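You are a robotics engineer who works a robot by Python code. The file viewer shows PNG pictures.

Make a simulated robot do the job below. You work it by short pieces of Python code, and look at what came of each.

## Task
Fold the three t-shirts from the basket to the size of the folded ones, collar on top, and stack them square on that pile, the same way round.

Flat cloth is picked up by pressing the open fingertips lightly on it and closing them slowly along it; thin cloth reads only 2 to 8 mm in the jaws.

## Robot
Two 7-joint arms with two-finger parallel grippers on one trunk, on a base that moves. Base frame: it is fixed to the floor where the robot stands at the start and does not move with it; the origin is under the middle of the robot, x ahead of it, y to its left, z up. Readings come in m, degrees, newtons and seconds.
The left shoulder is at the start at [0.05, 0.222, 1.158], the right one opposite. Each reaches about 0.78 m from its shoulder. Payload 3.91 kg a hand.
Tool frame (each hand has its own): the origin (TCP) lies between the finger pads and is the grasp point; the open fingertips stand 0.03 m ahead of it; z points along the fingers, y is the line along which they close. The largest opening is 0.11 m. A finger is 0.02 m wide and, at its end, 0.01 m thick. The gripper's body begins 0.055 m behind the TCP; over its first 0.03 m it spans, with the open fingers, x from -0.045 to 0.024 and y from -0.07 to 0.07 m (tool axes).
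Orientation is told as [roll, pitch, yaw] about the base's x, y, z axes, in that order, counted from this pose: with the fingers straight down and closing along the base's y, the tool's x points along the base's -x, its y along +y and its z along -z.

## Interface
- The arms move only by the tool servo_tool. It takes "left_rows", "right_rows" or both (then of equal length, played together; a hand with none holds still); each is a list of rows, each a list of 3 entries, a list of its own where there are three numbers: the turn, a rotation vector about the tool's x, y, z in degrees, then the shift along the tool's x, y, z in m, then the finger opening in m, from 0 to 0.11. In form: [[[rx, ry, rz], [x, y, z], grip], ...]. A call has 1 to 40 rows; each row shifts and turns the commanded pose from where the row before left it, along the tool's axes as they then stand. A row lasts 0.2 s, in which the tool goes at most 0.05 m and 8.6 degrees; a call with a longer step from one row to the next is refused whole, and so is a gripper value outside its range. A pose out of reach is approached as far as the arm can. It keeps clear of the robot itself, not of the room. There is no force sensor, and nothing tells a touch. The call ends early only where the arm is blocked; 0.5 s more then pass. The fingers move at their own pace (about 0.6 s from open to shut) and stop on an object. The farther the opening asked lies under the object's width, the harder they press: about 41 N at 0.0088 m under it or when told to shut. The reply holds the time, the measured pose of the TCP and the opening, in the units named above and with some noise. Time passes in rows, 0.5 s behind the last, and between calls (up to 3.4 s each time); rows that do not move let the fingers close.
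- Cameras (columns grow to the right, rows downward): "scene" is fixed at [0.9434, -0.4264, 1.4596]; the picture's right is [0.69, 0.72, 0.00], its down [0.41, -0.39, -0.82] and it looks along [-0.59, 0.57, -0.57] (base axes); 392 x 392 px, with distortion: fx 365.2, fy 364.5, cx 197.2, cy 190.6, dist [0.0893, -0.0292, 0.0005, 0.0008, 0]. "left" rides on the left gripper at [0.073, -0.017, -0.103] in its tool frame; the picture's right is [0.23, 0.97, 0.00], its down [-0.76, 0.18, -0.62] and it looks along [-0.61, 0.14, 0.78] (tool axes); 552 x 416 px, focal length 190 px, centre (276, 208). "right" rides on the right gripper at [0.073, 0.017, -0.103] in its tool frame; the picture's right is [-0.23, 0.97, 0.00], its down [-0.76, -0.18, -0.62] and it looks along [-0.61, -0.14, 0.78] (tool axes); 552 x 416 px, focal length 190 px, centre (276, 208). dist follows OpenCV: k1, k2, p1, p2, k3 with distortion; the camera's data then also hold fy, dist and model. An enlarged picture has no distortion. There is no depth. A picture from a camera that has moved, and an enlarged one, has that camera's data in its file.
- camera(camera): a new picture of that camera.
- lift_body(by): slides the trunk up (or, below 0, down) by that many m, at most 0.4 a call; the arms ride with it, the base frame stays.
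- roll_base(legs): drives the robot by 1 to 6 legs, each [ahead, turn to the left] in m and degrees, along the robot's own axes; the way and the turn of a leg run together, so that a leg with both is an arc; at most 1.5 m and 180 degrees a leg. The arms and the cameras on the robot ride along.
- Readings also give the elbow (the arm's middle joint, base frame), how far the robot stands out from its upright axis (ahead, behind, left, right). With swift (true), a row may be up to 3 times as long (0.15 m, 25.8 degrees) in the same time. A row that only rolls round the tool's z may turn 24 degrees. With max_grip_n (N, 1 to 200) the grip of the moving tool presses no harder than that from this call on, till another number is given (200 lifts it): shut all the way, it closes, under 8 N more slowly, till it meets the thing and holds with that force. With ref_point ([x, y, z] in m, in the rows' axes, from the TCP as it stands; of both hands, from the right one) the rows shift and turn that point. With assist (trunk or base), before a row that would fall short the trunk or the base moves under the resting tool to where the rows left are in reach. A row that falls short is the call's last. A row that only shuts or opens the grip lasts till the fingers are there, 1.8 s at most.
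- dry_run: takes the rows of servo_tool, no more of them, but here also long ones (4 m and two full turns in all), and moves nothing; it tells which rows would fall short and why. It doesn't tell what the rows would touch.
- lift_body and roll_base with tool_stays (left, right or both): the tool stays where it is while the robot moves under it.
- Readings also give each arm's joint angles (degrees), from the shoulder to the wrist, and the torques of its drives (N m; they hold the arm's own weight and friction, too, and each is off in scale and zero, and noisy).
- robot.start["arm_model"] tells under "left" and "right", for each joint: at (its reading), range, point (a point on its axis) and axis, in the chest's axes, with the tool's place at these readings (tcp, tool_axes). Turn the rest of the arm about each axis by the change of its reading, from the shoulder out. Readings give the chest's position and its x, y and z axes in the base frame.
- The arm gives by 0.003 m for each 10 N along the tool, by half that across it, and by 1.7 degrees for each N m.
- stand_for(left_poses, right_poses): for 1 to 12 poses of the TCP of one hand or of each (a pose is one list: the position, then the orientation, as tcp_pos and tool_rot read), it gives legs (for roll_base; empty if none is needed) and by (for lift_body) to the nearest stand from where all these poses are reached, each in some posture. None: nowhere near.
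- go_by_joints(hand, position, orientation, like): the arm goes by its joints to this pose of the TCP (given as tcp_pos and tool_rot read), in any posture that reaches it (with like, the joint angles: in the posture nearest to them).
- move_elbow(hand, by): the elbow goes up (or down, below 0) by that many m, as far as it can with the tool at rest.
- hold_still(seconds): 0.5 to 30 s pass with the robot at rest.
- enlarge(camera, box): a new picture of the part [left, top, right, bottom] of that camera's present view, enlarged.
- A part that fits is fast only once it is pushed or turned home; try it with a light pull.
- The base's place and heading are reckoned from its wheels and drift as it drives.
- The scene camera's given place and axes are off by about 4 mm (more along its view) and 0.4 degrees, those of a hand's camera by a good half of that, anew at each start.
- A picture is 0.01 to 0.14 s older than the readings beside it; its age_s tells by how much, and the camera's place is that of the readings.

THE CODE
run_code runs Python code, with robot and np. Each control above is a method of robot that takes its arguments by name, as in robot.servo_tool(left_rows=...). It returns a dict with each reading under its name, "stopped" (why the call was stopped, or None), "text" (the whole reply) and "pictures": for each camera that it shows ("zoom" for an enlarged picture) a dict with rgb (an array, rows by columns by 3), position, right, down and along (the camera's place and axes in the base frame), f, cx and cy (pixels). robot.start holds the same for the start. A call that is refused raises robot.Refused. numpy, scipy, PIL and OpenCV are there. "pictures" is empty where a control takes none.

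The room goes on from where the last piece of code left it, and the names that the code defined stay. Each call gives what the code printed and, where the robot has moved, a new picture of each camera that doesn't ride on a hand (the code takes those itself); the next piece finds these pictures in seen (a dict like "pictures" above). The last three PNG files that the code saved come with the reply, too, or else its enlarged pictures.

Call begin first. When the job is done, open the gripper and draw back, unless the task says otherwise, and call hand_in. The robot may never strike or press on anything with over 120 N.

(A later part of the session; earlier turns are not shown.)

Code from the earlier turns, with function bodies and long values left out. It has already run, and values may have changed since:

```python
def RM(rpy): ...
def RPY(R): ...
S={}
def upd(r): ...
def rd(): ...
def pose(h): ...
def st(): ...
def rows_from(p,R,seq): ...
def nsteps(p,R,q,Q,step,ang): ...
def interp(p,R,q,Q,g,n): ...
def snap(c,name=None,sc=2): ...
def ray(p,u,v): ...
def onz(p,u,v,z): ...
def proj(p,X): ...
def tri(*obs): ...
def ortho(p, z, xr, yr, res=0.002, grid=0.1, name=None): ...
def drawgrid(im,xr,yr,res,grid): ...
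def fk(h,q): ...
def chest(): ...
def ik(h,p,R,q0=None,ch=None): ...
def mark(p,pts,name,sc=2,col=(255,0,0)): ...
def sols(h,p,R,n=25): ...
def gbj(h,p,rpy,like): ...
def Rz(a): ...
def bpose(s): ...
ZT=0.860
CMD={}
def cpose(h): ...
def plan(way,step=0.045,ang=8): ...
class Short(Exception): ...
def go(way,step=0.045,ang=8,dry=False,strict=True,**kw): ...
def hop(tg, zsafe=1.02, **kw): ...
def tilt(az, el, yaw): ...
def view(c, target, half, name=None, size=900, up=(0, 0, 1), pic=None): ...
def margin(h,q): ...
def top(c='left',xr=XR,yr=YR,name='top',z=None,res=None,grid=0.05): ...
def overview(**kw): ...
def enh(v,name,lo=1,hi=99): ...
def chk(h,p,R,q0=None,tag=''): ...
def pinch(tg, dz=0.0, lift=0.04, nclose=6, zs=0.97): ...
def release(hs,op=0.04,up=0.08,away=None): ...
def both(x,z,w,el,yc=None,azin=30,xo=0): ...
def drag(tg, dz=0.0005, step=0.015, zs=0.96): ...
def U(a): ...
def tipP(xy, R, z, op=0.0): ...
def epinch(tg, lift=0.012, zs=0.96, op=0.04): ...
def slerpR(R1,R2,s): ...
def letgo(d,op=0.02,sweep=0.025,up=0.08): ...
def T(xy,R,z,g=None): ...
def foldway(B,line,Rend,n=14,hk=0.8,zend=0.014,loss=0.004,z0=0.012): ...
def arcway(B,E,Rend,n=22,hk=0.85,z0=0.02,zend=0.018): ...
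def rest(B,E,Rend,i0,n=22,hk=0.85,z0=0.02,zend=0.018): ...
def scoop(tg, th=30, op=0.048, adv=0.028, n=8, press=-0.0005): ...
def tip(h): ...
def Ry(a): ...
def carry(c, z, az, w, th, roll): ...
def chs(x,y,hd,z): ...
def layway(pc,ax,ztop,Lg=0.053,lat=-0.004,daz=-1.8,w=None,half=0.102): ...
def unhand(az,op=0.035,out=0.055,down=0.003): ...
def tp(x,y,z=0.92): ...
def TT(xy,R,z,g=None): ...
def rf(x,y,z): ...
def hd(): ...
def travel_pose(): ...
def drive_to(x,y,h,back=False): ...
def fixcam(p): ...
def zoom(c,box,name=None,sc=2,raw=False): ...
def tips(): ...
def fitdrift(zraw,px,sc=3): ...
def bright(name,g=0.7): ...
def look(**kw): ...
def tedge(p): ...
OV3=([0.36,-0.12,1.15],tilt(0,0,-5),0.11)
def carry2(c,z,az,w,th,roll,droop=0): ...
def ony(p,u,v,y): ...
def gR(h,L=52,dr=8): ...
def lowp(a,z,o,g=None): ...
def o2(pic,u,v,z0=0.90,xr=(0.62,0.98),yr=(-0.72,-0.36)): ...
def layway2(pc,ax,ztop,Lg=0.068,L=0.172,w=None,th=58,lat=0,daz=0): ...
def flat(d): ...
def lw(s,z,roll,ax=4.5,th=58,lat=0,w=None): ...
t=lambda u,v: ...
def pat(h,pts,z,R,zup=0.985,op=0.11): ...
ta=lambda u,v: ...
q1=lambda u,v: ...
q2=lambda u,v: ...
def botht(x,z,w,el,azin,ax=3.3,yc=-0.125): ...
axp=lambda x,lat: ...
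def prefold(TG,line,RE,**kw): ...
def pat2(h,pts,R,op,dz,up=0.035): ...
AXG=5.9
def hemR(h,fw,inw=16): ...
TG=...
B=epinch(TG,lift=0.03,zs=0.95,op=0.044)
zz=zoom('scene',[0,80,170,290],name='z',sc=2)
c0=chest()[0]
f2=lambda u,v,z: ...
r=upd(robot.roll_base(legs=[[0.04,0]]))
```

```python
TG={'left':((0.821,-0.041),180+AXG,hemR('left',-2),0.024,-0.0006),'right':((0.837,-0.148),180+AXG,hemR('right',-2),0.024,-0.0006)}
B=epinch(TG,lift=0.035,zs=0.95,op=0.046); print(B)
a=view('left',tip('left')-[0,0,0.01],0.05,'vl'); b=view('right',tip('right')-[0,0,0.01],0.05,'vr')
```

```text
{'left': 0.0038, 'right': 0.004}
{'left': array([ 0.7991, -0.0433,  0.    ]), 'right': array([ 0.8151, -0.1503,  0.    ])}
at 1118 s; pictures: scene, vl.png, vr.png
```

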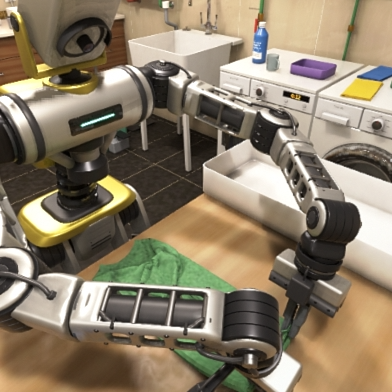

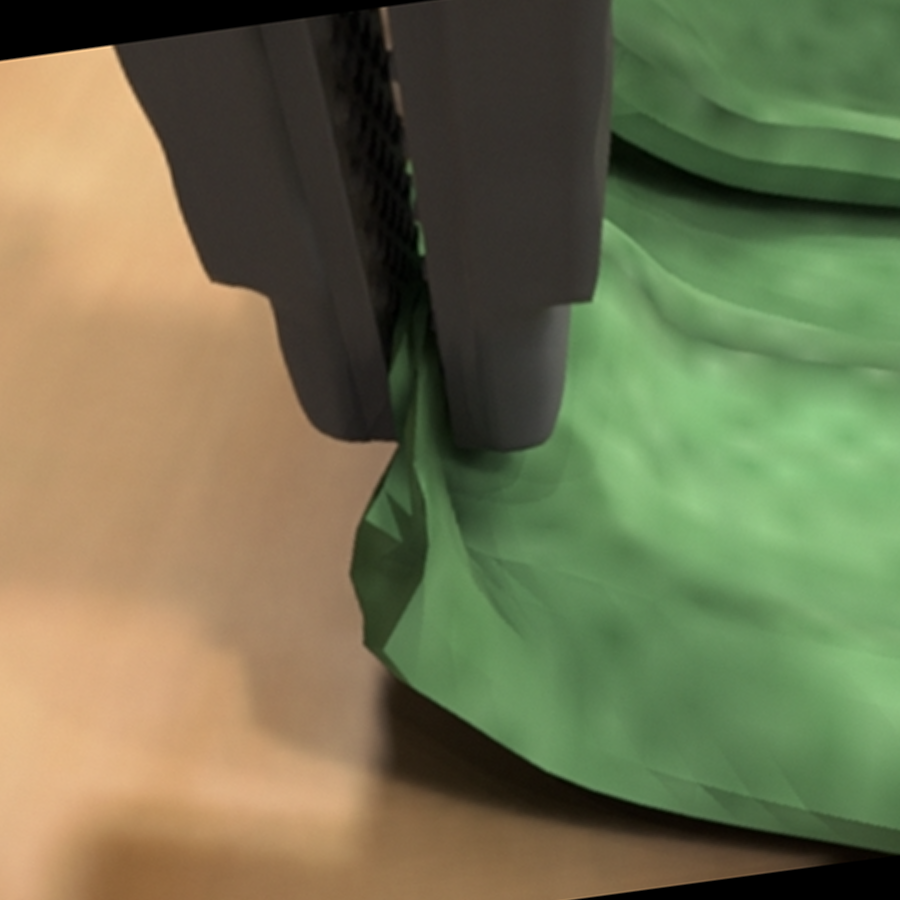

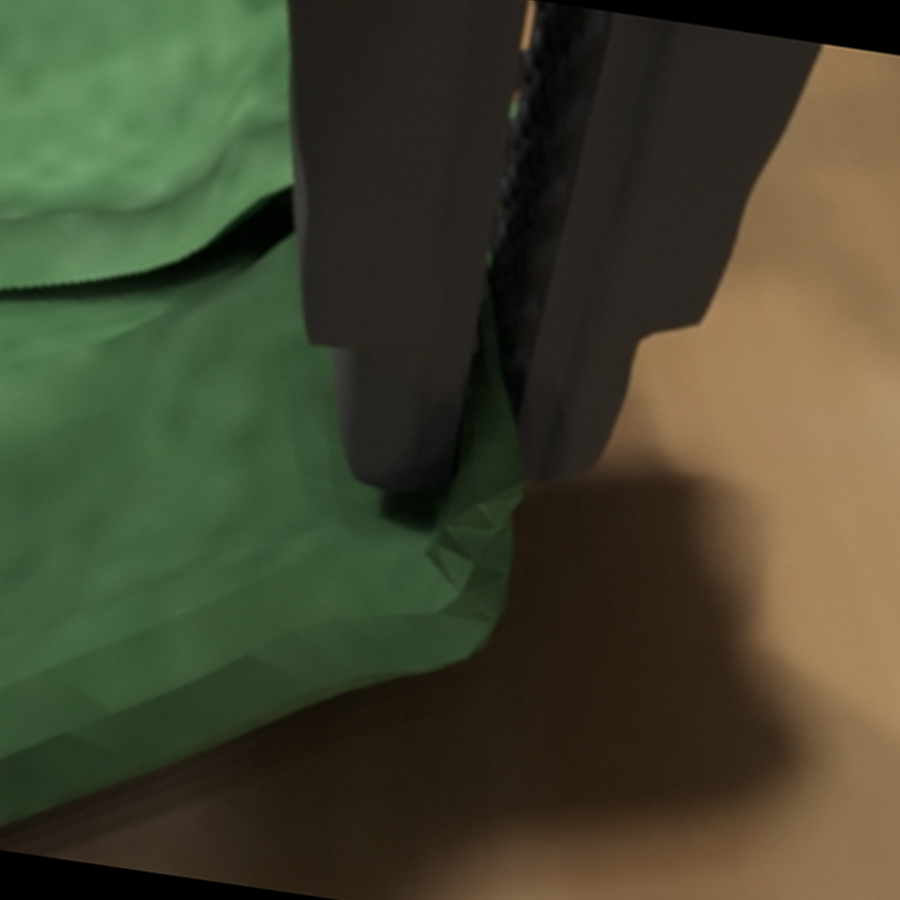

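```python
E={'left':(0.4425,-0.079),'right':(0.4535,-0.186)}
aw=arcway(B,E,{h:hemR(h,15,20) for h in B},n=22,hk=0.76,z0=0.03,zend=0.022)
go(aw[:11],step=0.03)
r=upd(robot.roll_base(legs=[[-0.115,0]],tool_stays='both')); CMD.clear(); print(r['stopped']); st()
go(aw[11:],step=0.03,dry=True)
c=view('scene',[0.58,-0.12,0.92],0.2,'sc')
```

```text
None
t 1124.0 base [0.1287, -0.1135, 3.1] chest [0.1304, -0.1162, 1.1654] stopped None
  left [0.6164, -0.0511, 1.0332] [6.8, -18.0, -86.3] 0.0038 J [87.8, 27.2, -78.2, 91.3, 89.8, -81.7, -24.5] elb [0.4353, 0.244, 1.1583]
  right [0.6331, -0.1758, 1.031] [-6.7, -18.1, 98.1] 0.0038 J [78.6, 31.5, -65.4, 90.4, 86.2, -90.2, -37.9] elb [0.4572, -0.4618, 1.1186]
every row is in reach (rows 11)
at 1124 s; pictures: scene, sc.png
```

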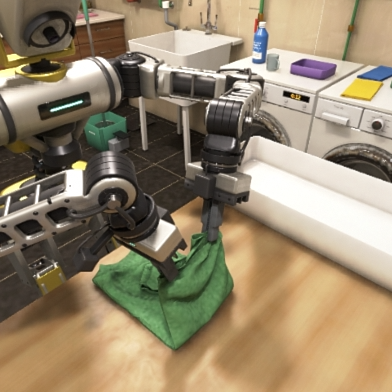

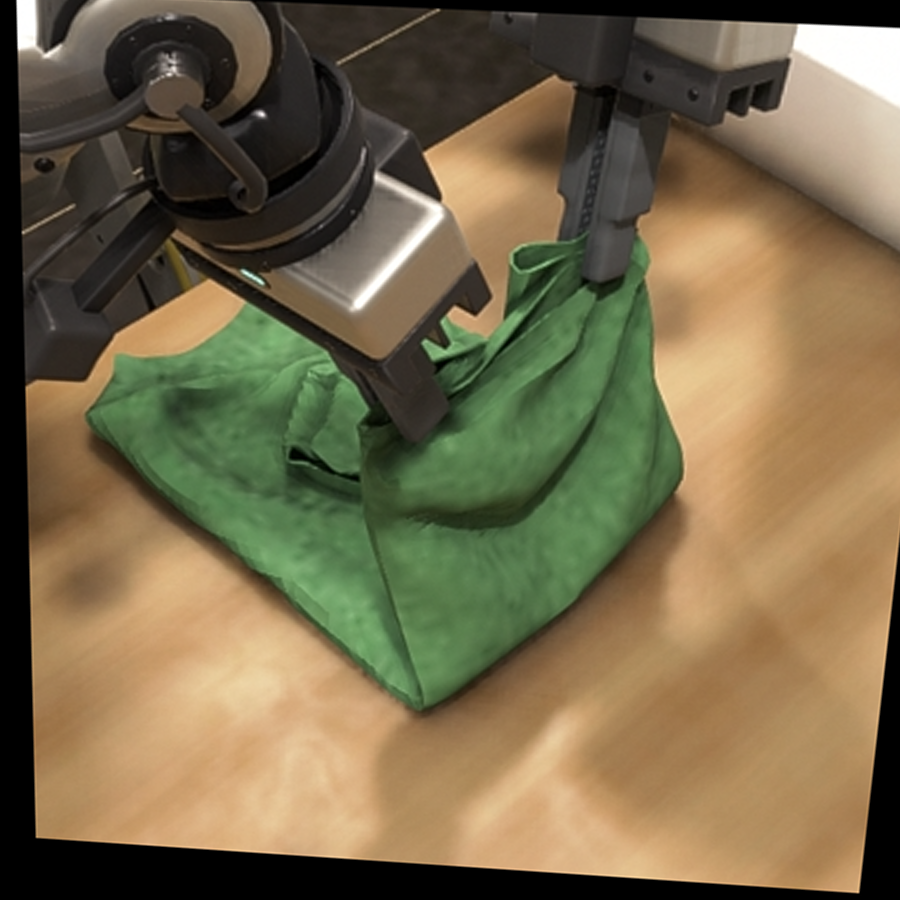

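```python
aw2=[{h:(w[h][0]+U(AXG+90)*(0.004 if h=='left' else -0.004),w[h][1]) for h in w} for w in aw[11:]]
go(aw2,step=0.025); st()
c=view('scene',[0.53,-0.12,0.88],0.17,'sc')
a=view('left',tip('left')+[0.02,0,-0.01],0.08,'vl'); b=view('right',tip('right')+[0.02,0,-0.01],0.08,'vr')
```

```text
t 1127.3 base [0.1286, -0.1135, 3.1] chest [0.1304, -0.1161, 1.1652] stopped None
  left [0.4336, -0.0662, 0.9159] [15.6, -19.4, -89.3] 0.0043 J [72.4, 36.2, -92.5, 136.1, 52.2, -75.0, 12.6] elb [0.3946, 0.2858, 1.0869]
  right [0.4481, -0.2013, 0.9158] [-15.7, -19.6, 101.3] 0.0037 J [54.1, 54.1, -72.6, 139.8, 57.5, -74.3, -13.7] elb [0.3627, -0.555, 1.0572]
at 1127 s; pictures: scene, sc.png, vl.png, vr.png
```

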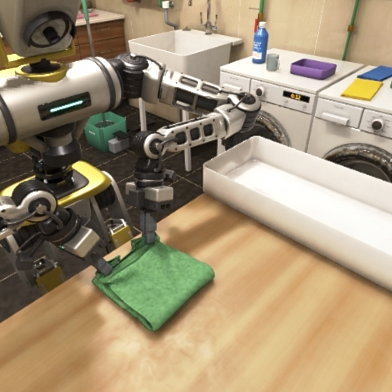

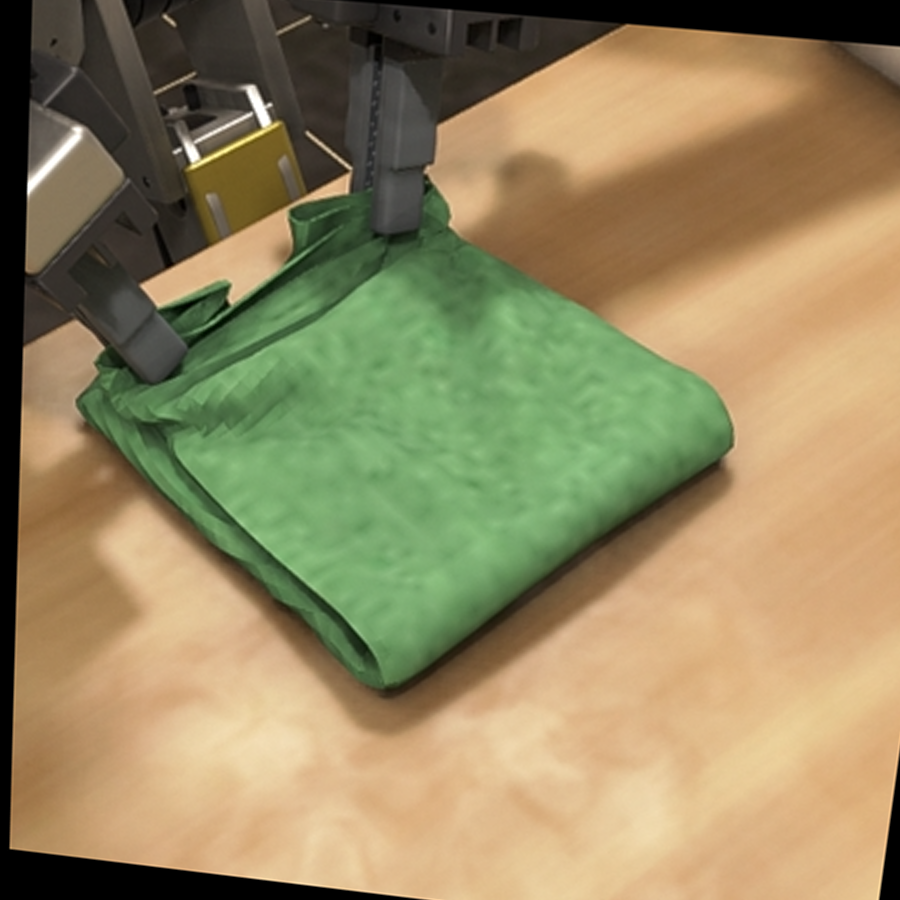

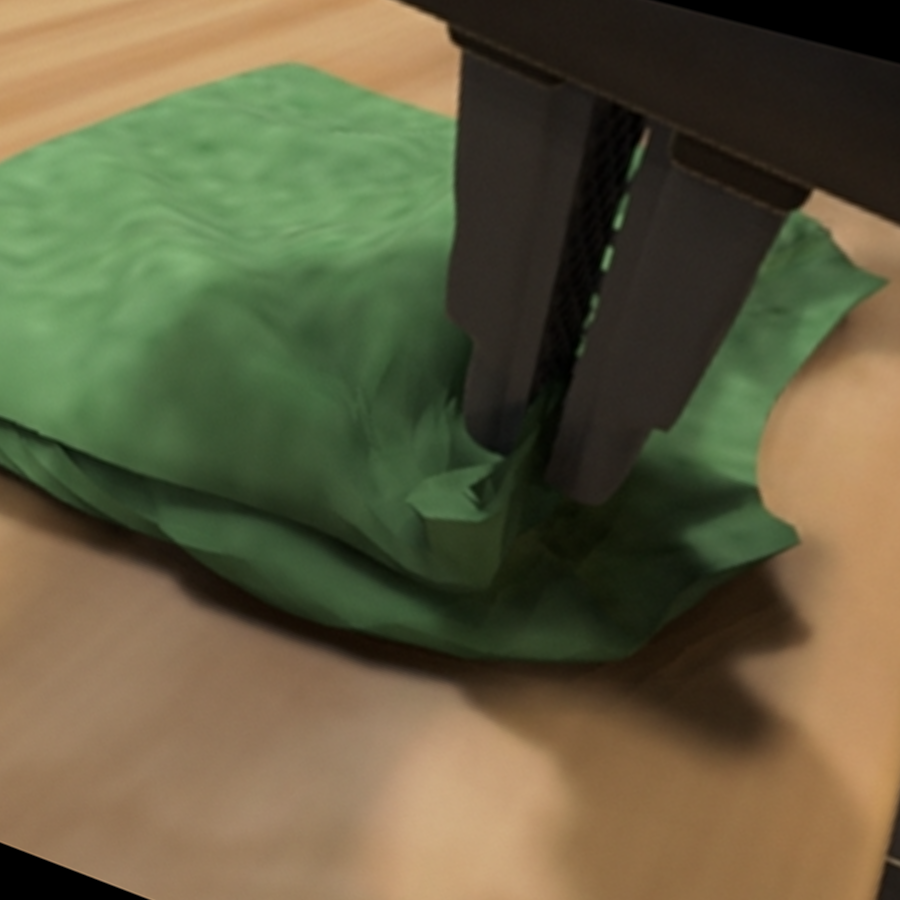

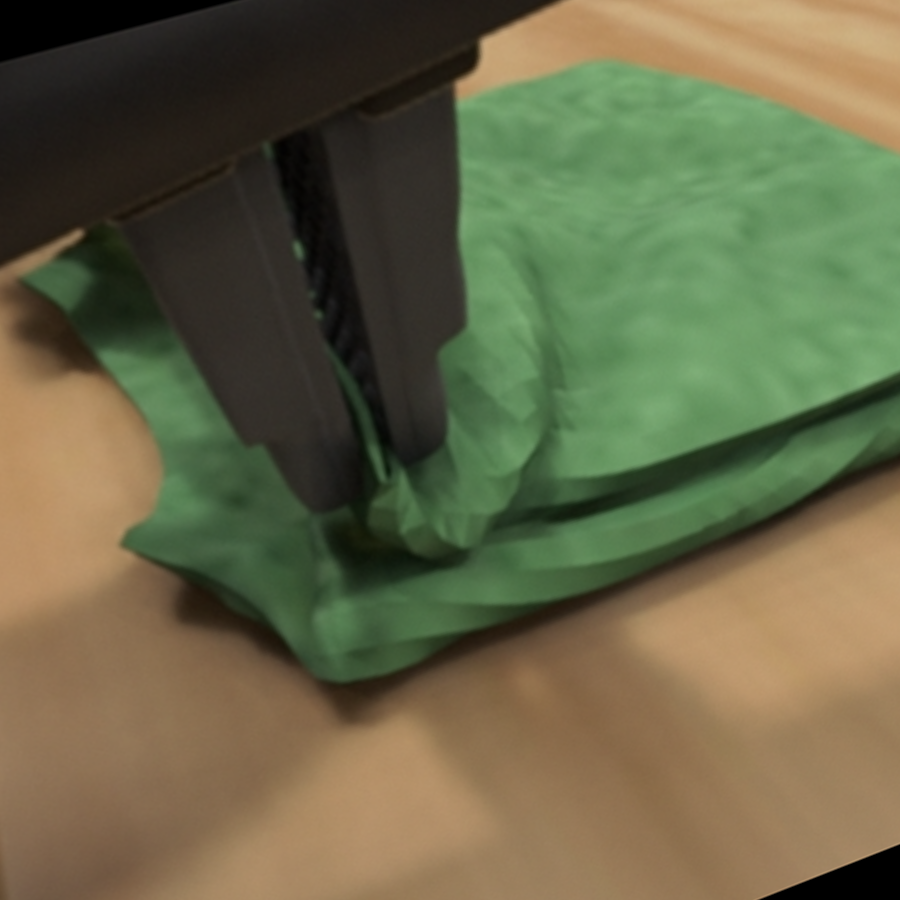

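```python
r=upd(robot.roll_base(legs=[[-0.05,0]],tool_stays='both')); CMD.clear()
go([{'left':(cpose('left')[0]+U(AXG+180)*0.005,),'right':(cpose('right')[0]+U(AXG+180)*0.008,)}],step=0.004)
letgo({'left':180+AXG,'right':180+AXG},sweep=0.014)
hop({'right':([0.46,-0.46,1.10],[0,0,30],0.11)},zsafe=1.0)
hop({'left':([0.44,-0.12,1.16],OV3[1],0.11)},zsafe=1.05)
p=top('left',xr=(0.34,0.68),yr=(-0.30,0.04),z=ZT+0.015)
c=view('scene',[0.52,-0.12,0.88],0.16,'sc')
```

```text
at 1138 s; pictures: scene, top.png, sc.png
```

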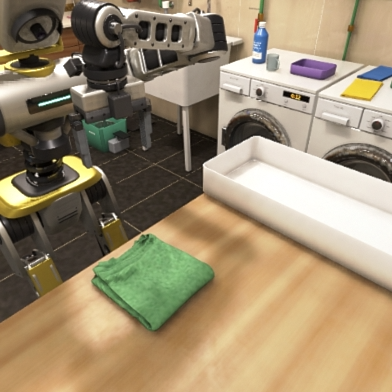

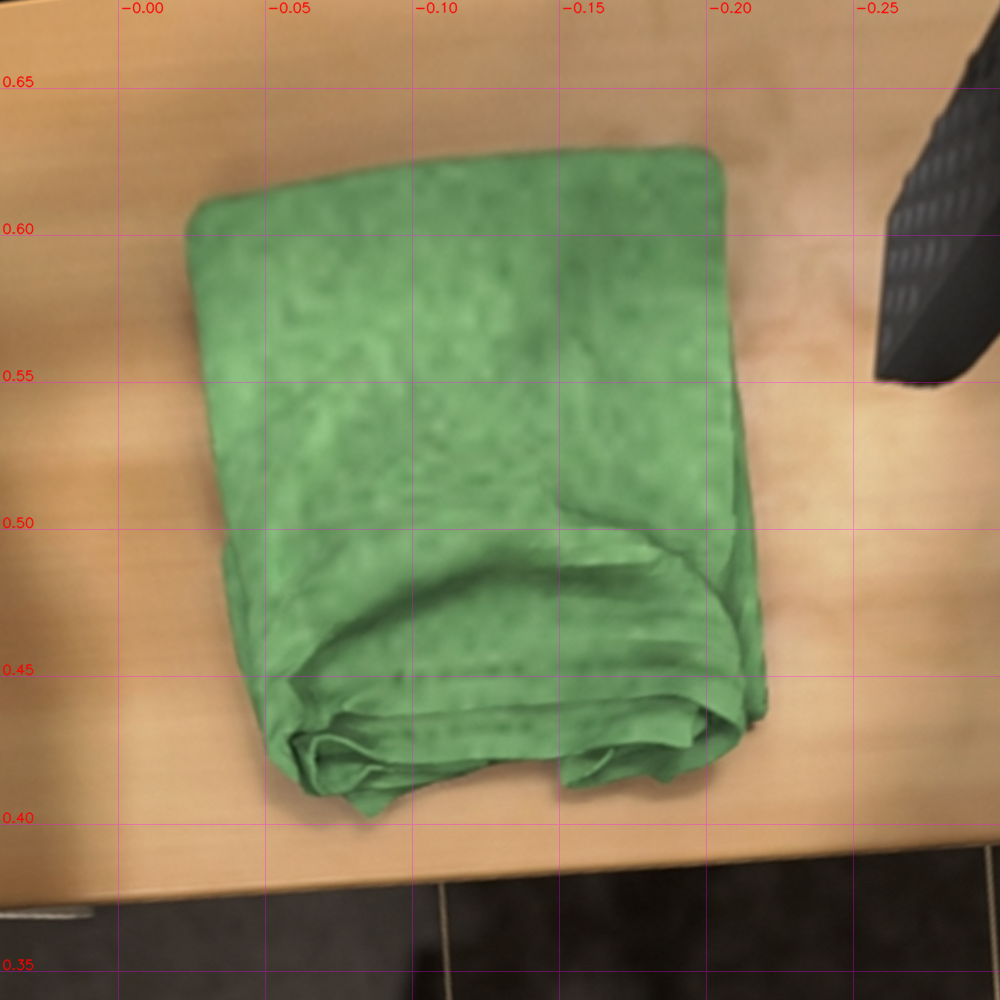

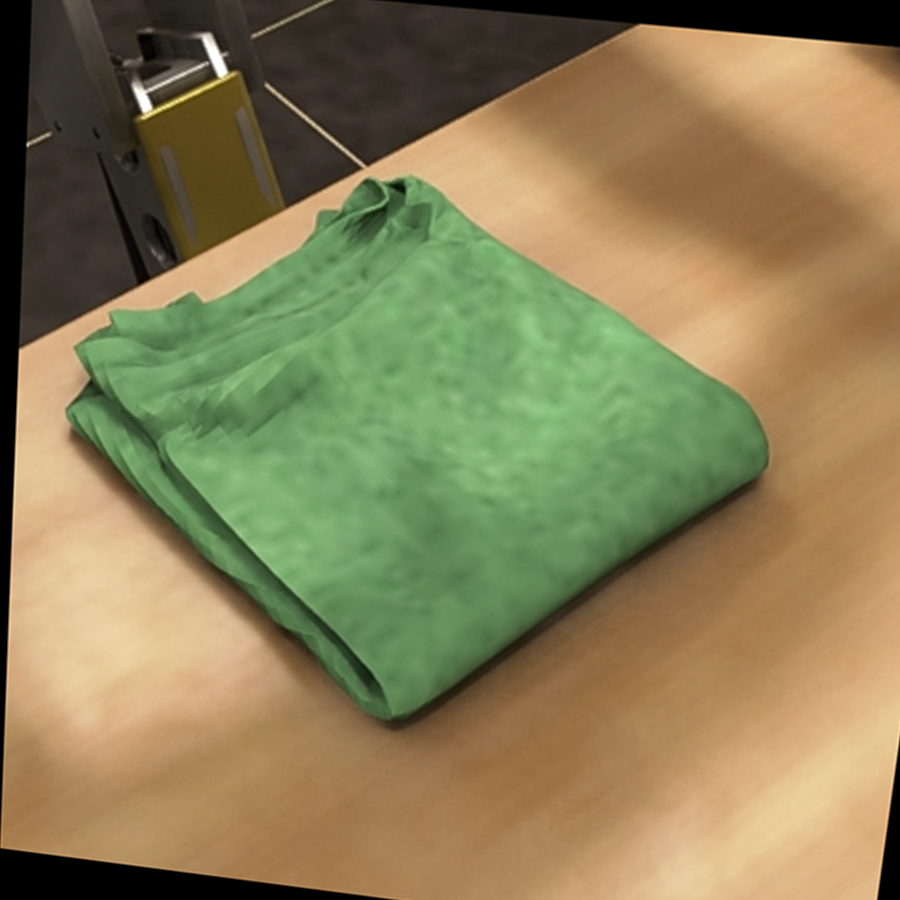

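```python
Rs=tilt(AXG,12,AXG)
hop({'left':T([0.525,-0.127],Rs,0.06,0.075)},zsafe=1.0)
go([{'left':T([0.525,-0.127],Rs,0.026,0.075),'step':0.012},{'left':T([0.48,-0.131],Rs,0.022,0.075),'step':0.01},{'left':T([0.45,-0.134],Rs,0.016,0.08),'step':0.01},{'left':T([0.415,-0.138],Rs,0.013,0.095),'step':0.01},{'left':T([0.41,-0.138],Rs,0.08,0.095),'step':0.025}])
hop({'left':([0.44,-0.12,1.16],OV3[1],0.11)},zsafe=1.05)
p=top('left',xr=(0.34,0.68),yr=(-0.30,0.04),z=ZT+0.015)
c=view('scene',[0.52,-0.12,0.88],0.16,'sc')
```

```text
at 1146 s; pictures: scene, top.png, sc.png
```

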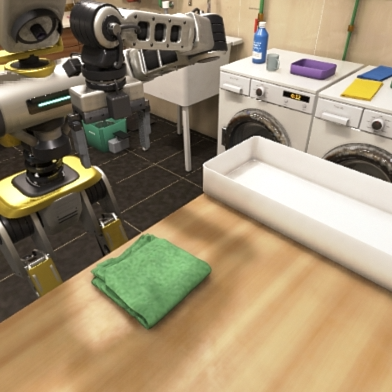

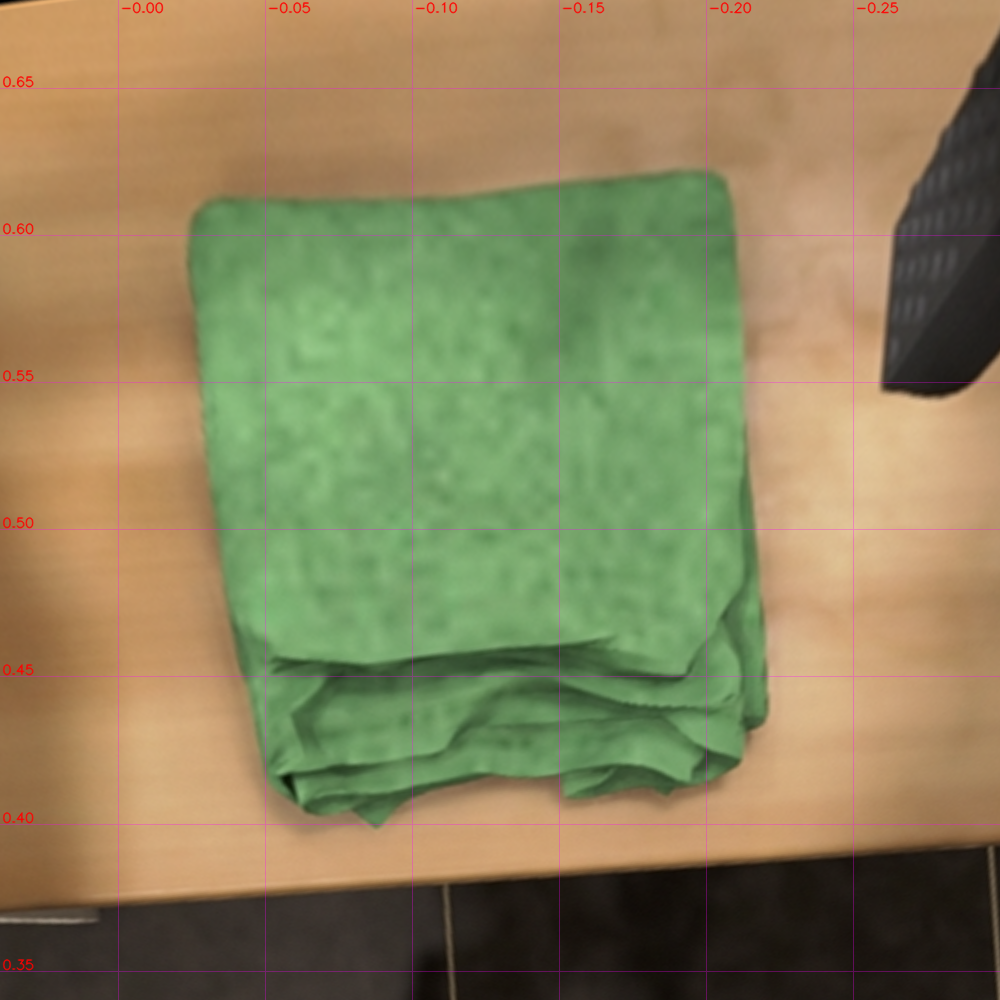

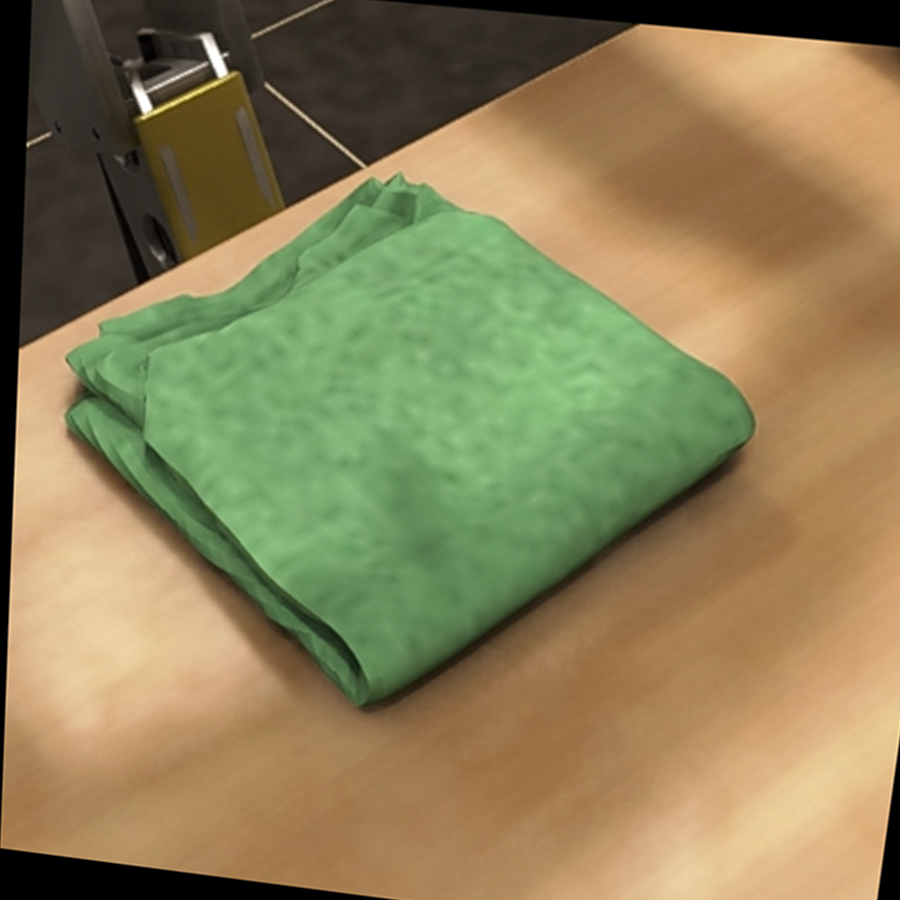

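```python
go([{'left':([0.43,0.03,1.08],[0,0,-50],0.11),'right':([0.45,-0.30,1.06],[0,0,60],0.11)},{'left':TT([0.44,0.03],hemR('left',0,50),0.97,0.11),'right':TT([0.46,-0.29],hemR('right',0,50),0.97,0.11)}])
a=view('left',[0.46,-0.07,0.88],0.08,'vl'); b=view('right',[0.47,-0.19,0.88],0.08,'vr')
```

```text
at 1149 s; pictures: scene, vl.png, vr.png
```

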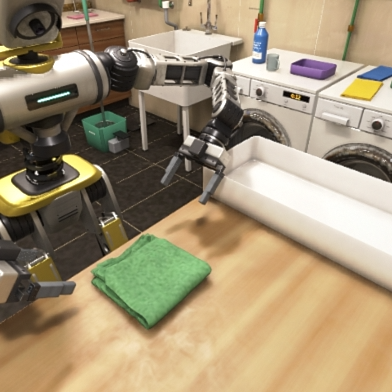

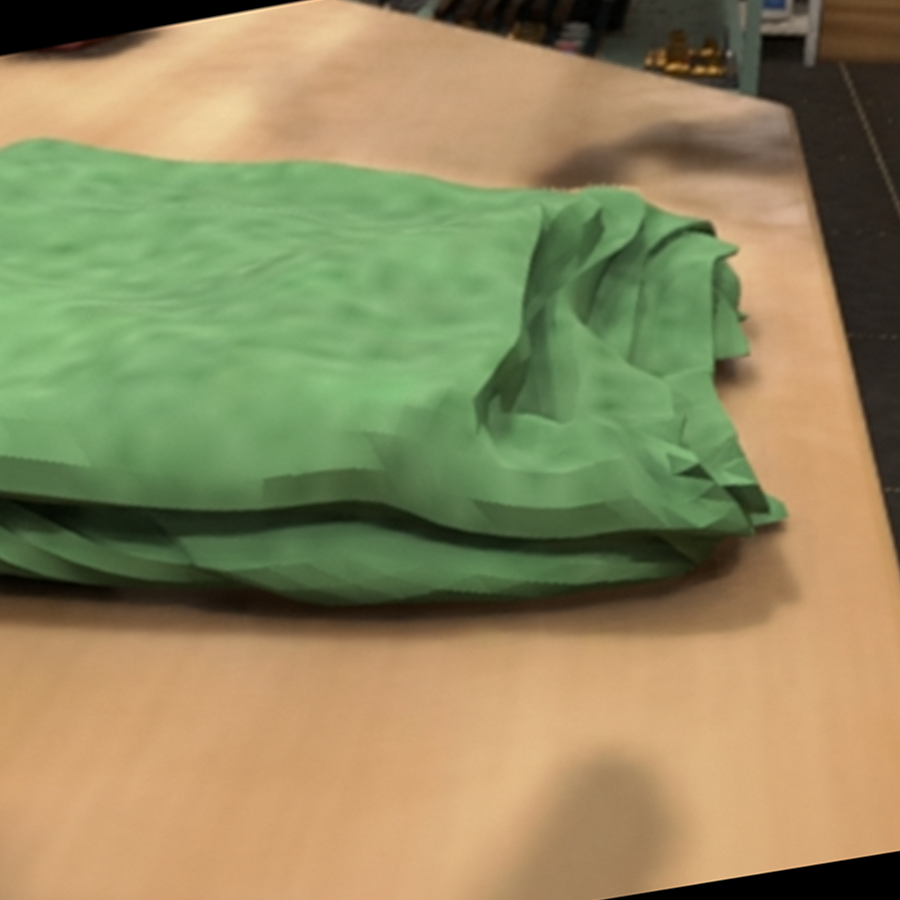

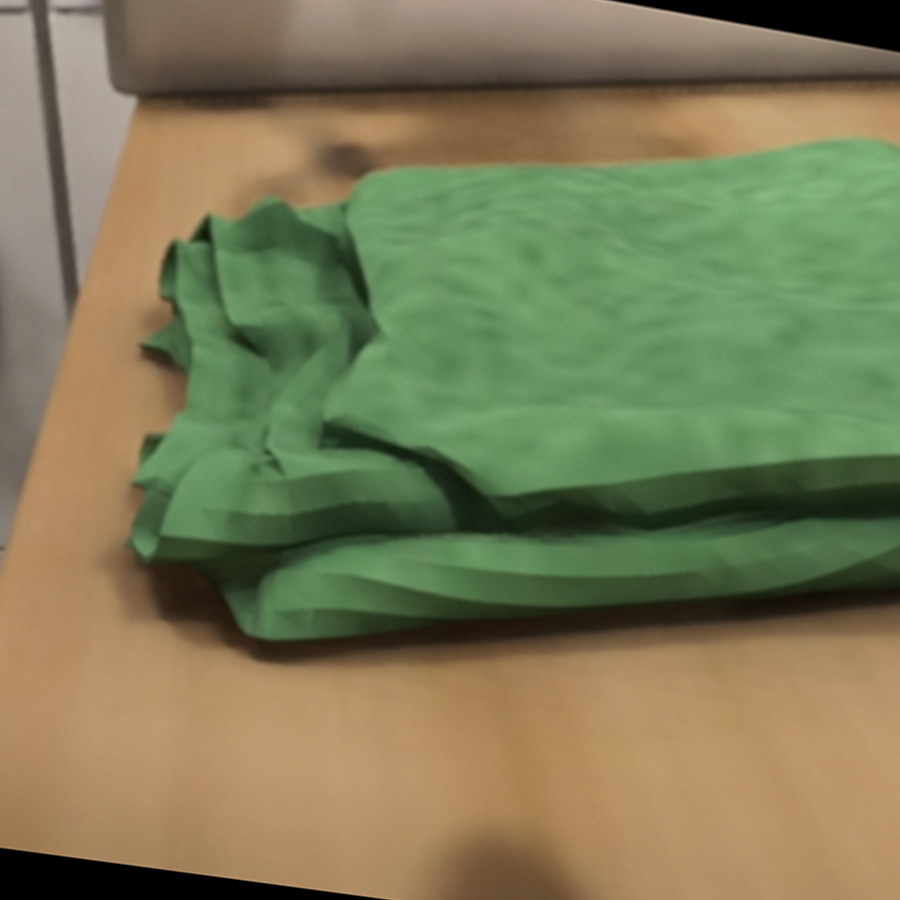

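```python
TG={'left':((0.424,-0.090),AXG,hemR('left',0,26),0.017,0.0115),'right':((0.433,-0.178),AXG,hemR('right',0,26),0.017,0.0115)}
B=epinch(TG,lift=0.012,zs=0.97,op=0.03); print(B)
a=view('left',[0.45,-0.09,0.885],0.07,'vl'); b=view('right',[0.46,-0.18,0.885],0.07,'vr')
```

```text
{'left': 0.0019, 'right': 0.0049}
{'left': array([ 0.4389, -0.0885,  0.    ]), 'right': array([ 0.4479, -0.1765,  0.    ])}
at 1154 s; pictures: scene, vl.png, vr.png
```

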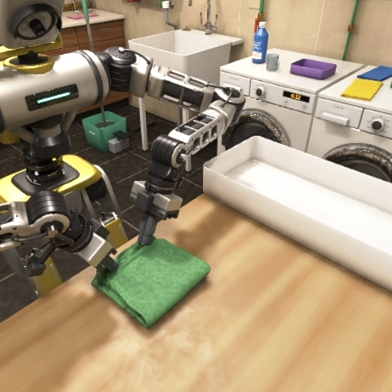

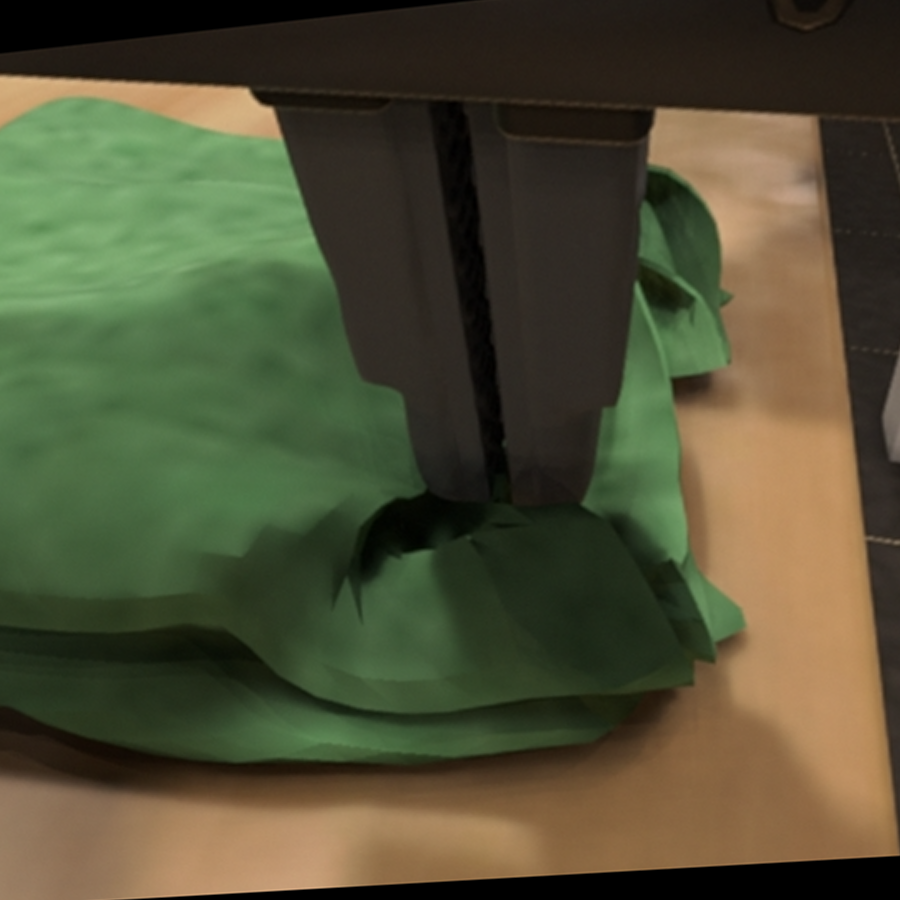

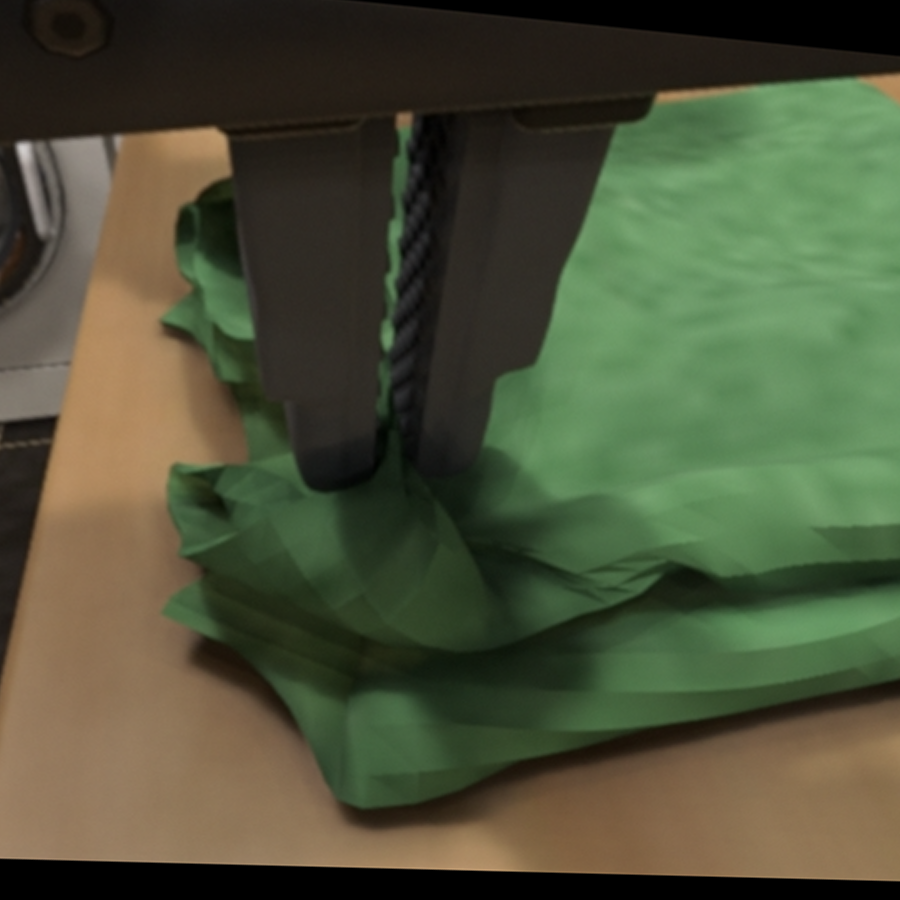

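```python
go([{h:(cpose(h)[0]+U(AXG+180)*0.022+[0,0,-0.004],) for h in TG}],step=0.006)
letgo({'left':180+AXG,'right':180+AXG},sweep=0.004)
hop({'right':([0.46,-0.46,1.10],[0,0,30],0.11)},zsafe=1.0)
hop({'left':([0.44,-0.12,1.16],OV3[1],0.11)},zsafe=1.05)
p=top('left',xr=(0.34,0.68),yr=(-0.30,0.04),z=ZT+0.015)
c=view('scene',[0.50,-0.12,0.88],0.15,'sc')
```

```text
at 1163 s; pictures: scene, top.png, sc.png
```

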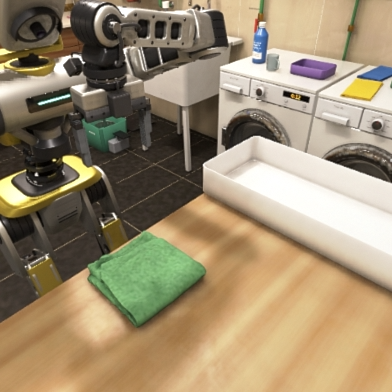

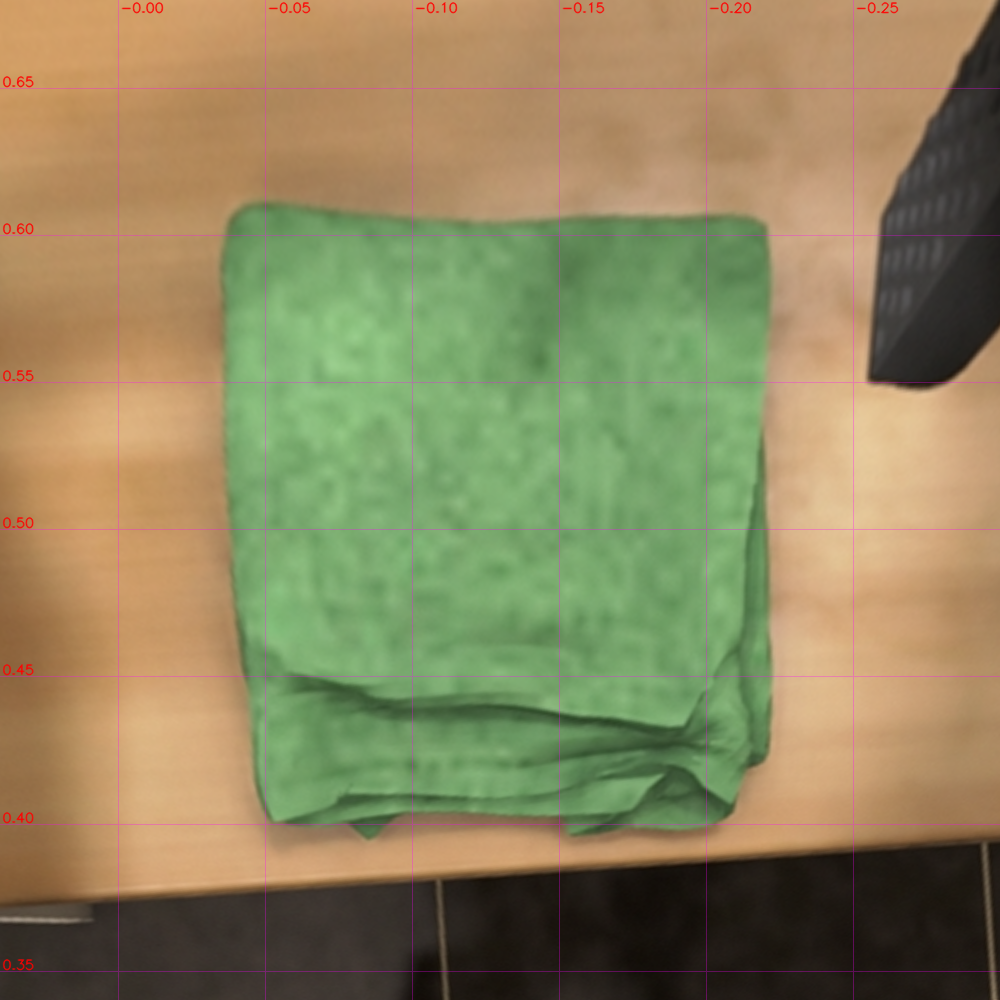

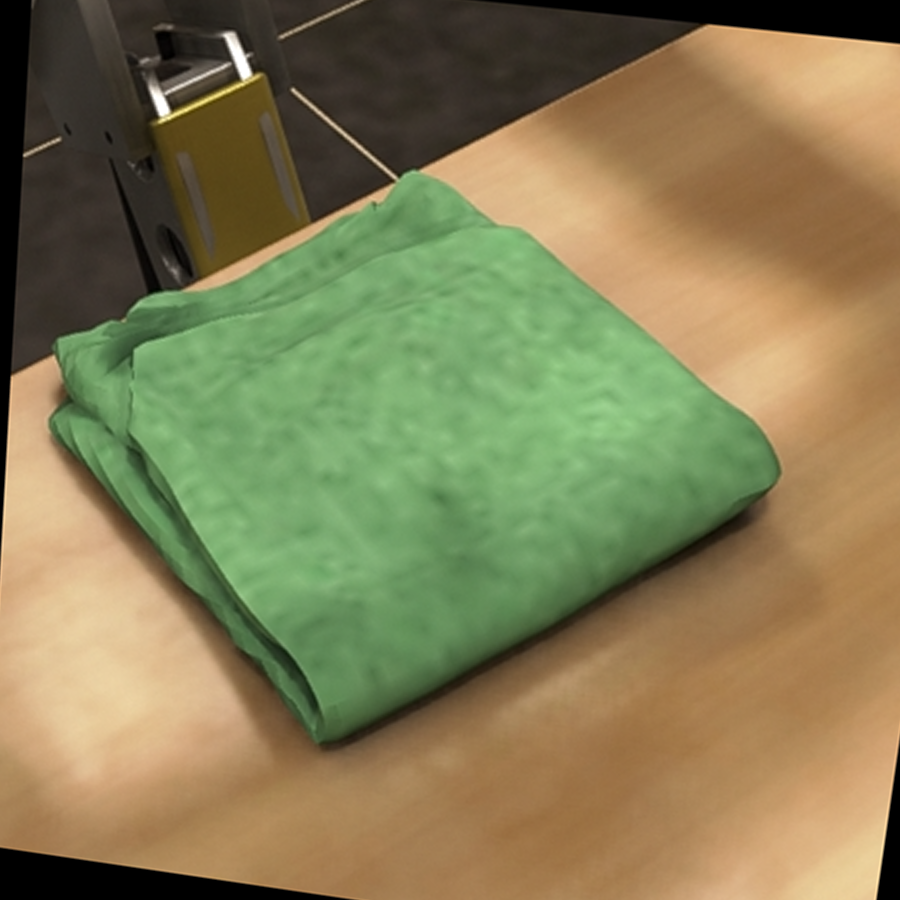

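```python
drag({'left':((0.525,-0.127),(0.462,-0.129),tilt(0,0,1),0.11,tilt(0,0,2.5))},dz=0.009,step=0.01,zs=1.0)
hop({'left':([0.37,-0.12,1.15],OV3[1],0.11)},zsafe=1.05)
p=top('left',xr=(0.28,0.60),yr=(-0.29,0.03),z=ZT+0.02); st()
```

```text
t 1169.9 base [0.0779, -0.1185, 3.4] chest [0.082, -0.119, 1.1689] stopped None
  left [0.3716, -0.1213, 1.1501] [0.3, -0.2, -5.2] 0.11 J [113.2, 11.7, -77.6, 107.2, 116.8, -98.8, 91.8] elb [0.3886, 0.1602, 1.2899]
  right [0.4616, -0.4574, 1.0981] [0.1, 0.0, 30.0] 0.1094 J [84.9, 75.4, -60.0, 111.9, 98.7, -113.7, 11.1] elb [0.2506, -0.6162, 1.1713]
at 1170 s; pictures: scene, top.png
```

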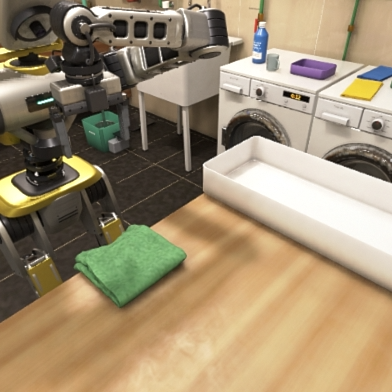

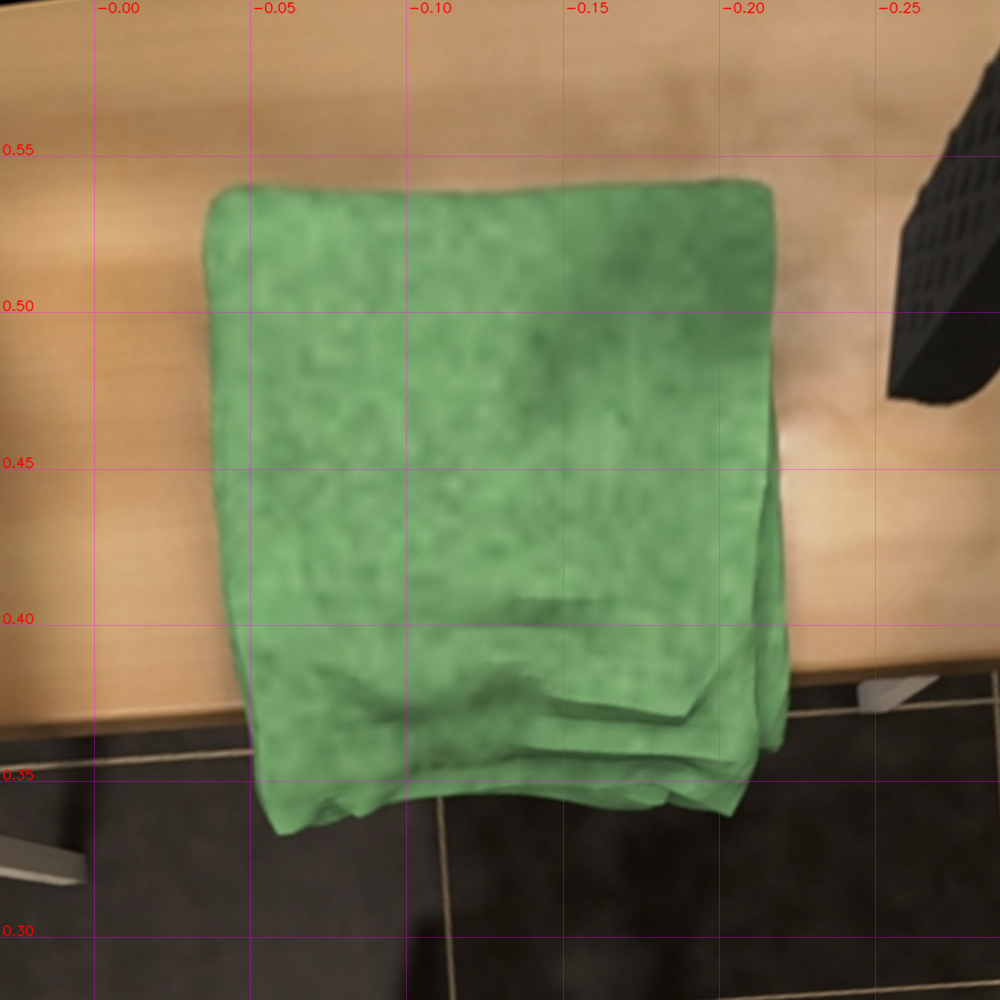

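```python
r=upd(robot.roll_base(legs=[[-0.018,0]])); CMD.clear()
go([{'left':([0.38,0.06,1.10],[0,0,-60],0.06),'right':([0.39,-0.33,1.08],[0,0,70],0.06)},
    {'left':([0.37,0.06,1.05],tilt(-90,25,-120),0.06),'right':([0.38,-0.32,1.05],tilt(90,25,125),0.06)}])
EDG={'left':np.array([0.358,-0.050,0]),'right':np.array([0.3705,-0.216,0])}
go([lowp(-0.05,0.905,0.07),{**lowp(-0.032,0.876,0.07),'step':0.012}]); st()
a=view('left',[0.365,-0.045,0.865],0.07,'vl'); b=view('right',[0.378,-0.222,0.865],0.07,'vr')
```

```text
t 1177.9 base [0.0623, -0.1182, 3.6] chest [0.0666, -0.1185, 1.169] stopped None
  left [0.3564, -0.0168, 0.9204] [52.0, 0.3, -168.4] 0.0703 J [52.9, 68.1, -82.3, 135.2, 81.1, -31.3, -115.6] elb [0.1923, 0.3808, 1.0916]
  right [0.3695, -0.2503, 0.9218] [-52.2, 0.1, 175.0] 0.0696 J [49.2, 80.2, -78.2, 132.8, 106.6, -32.0, -143.8] elb [0.2, -0.6253, 1.1287]
at 1178 s; pictures: scene, vl.png, vr.png
```

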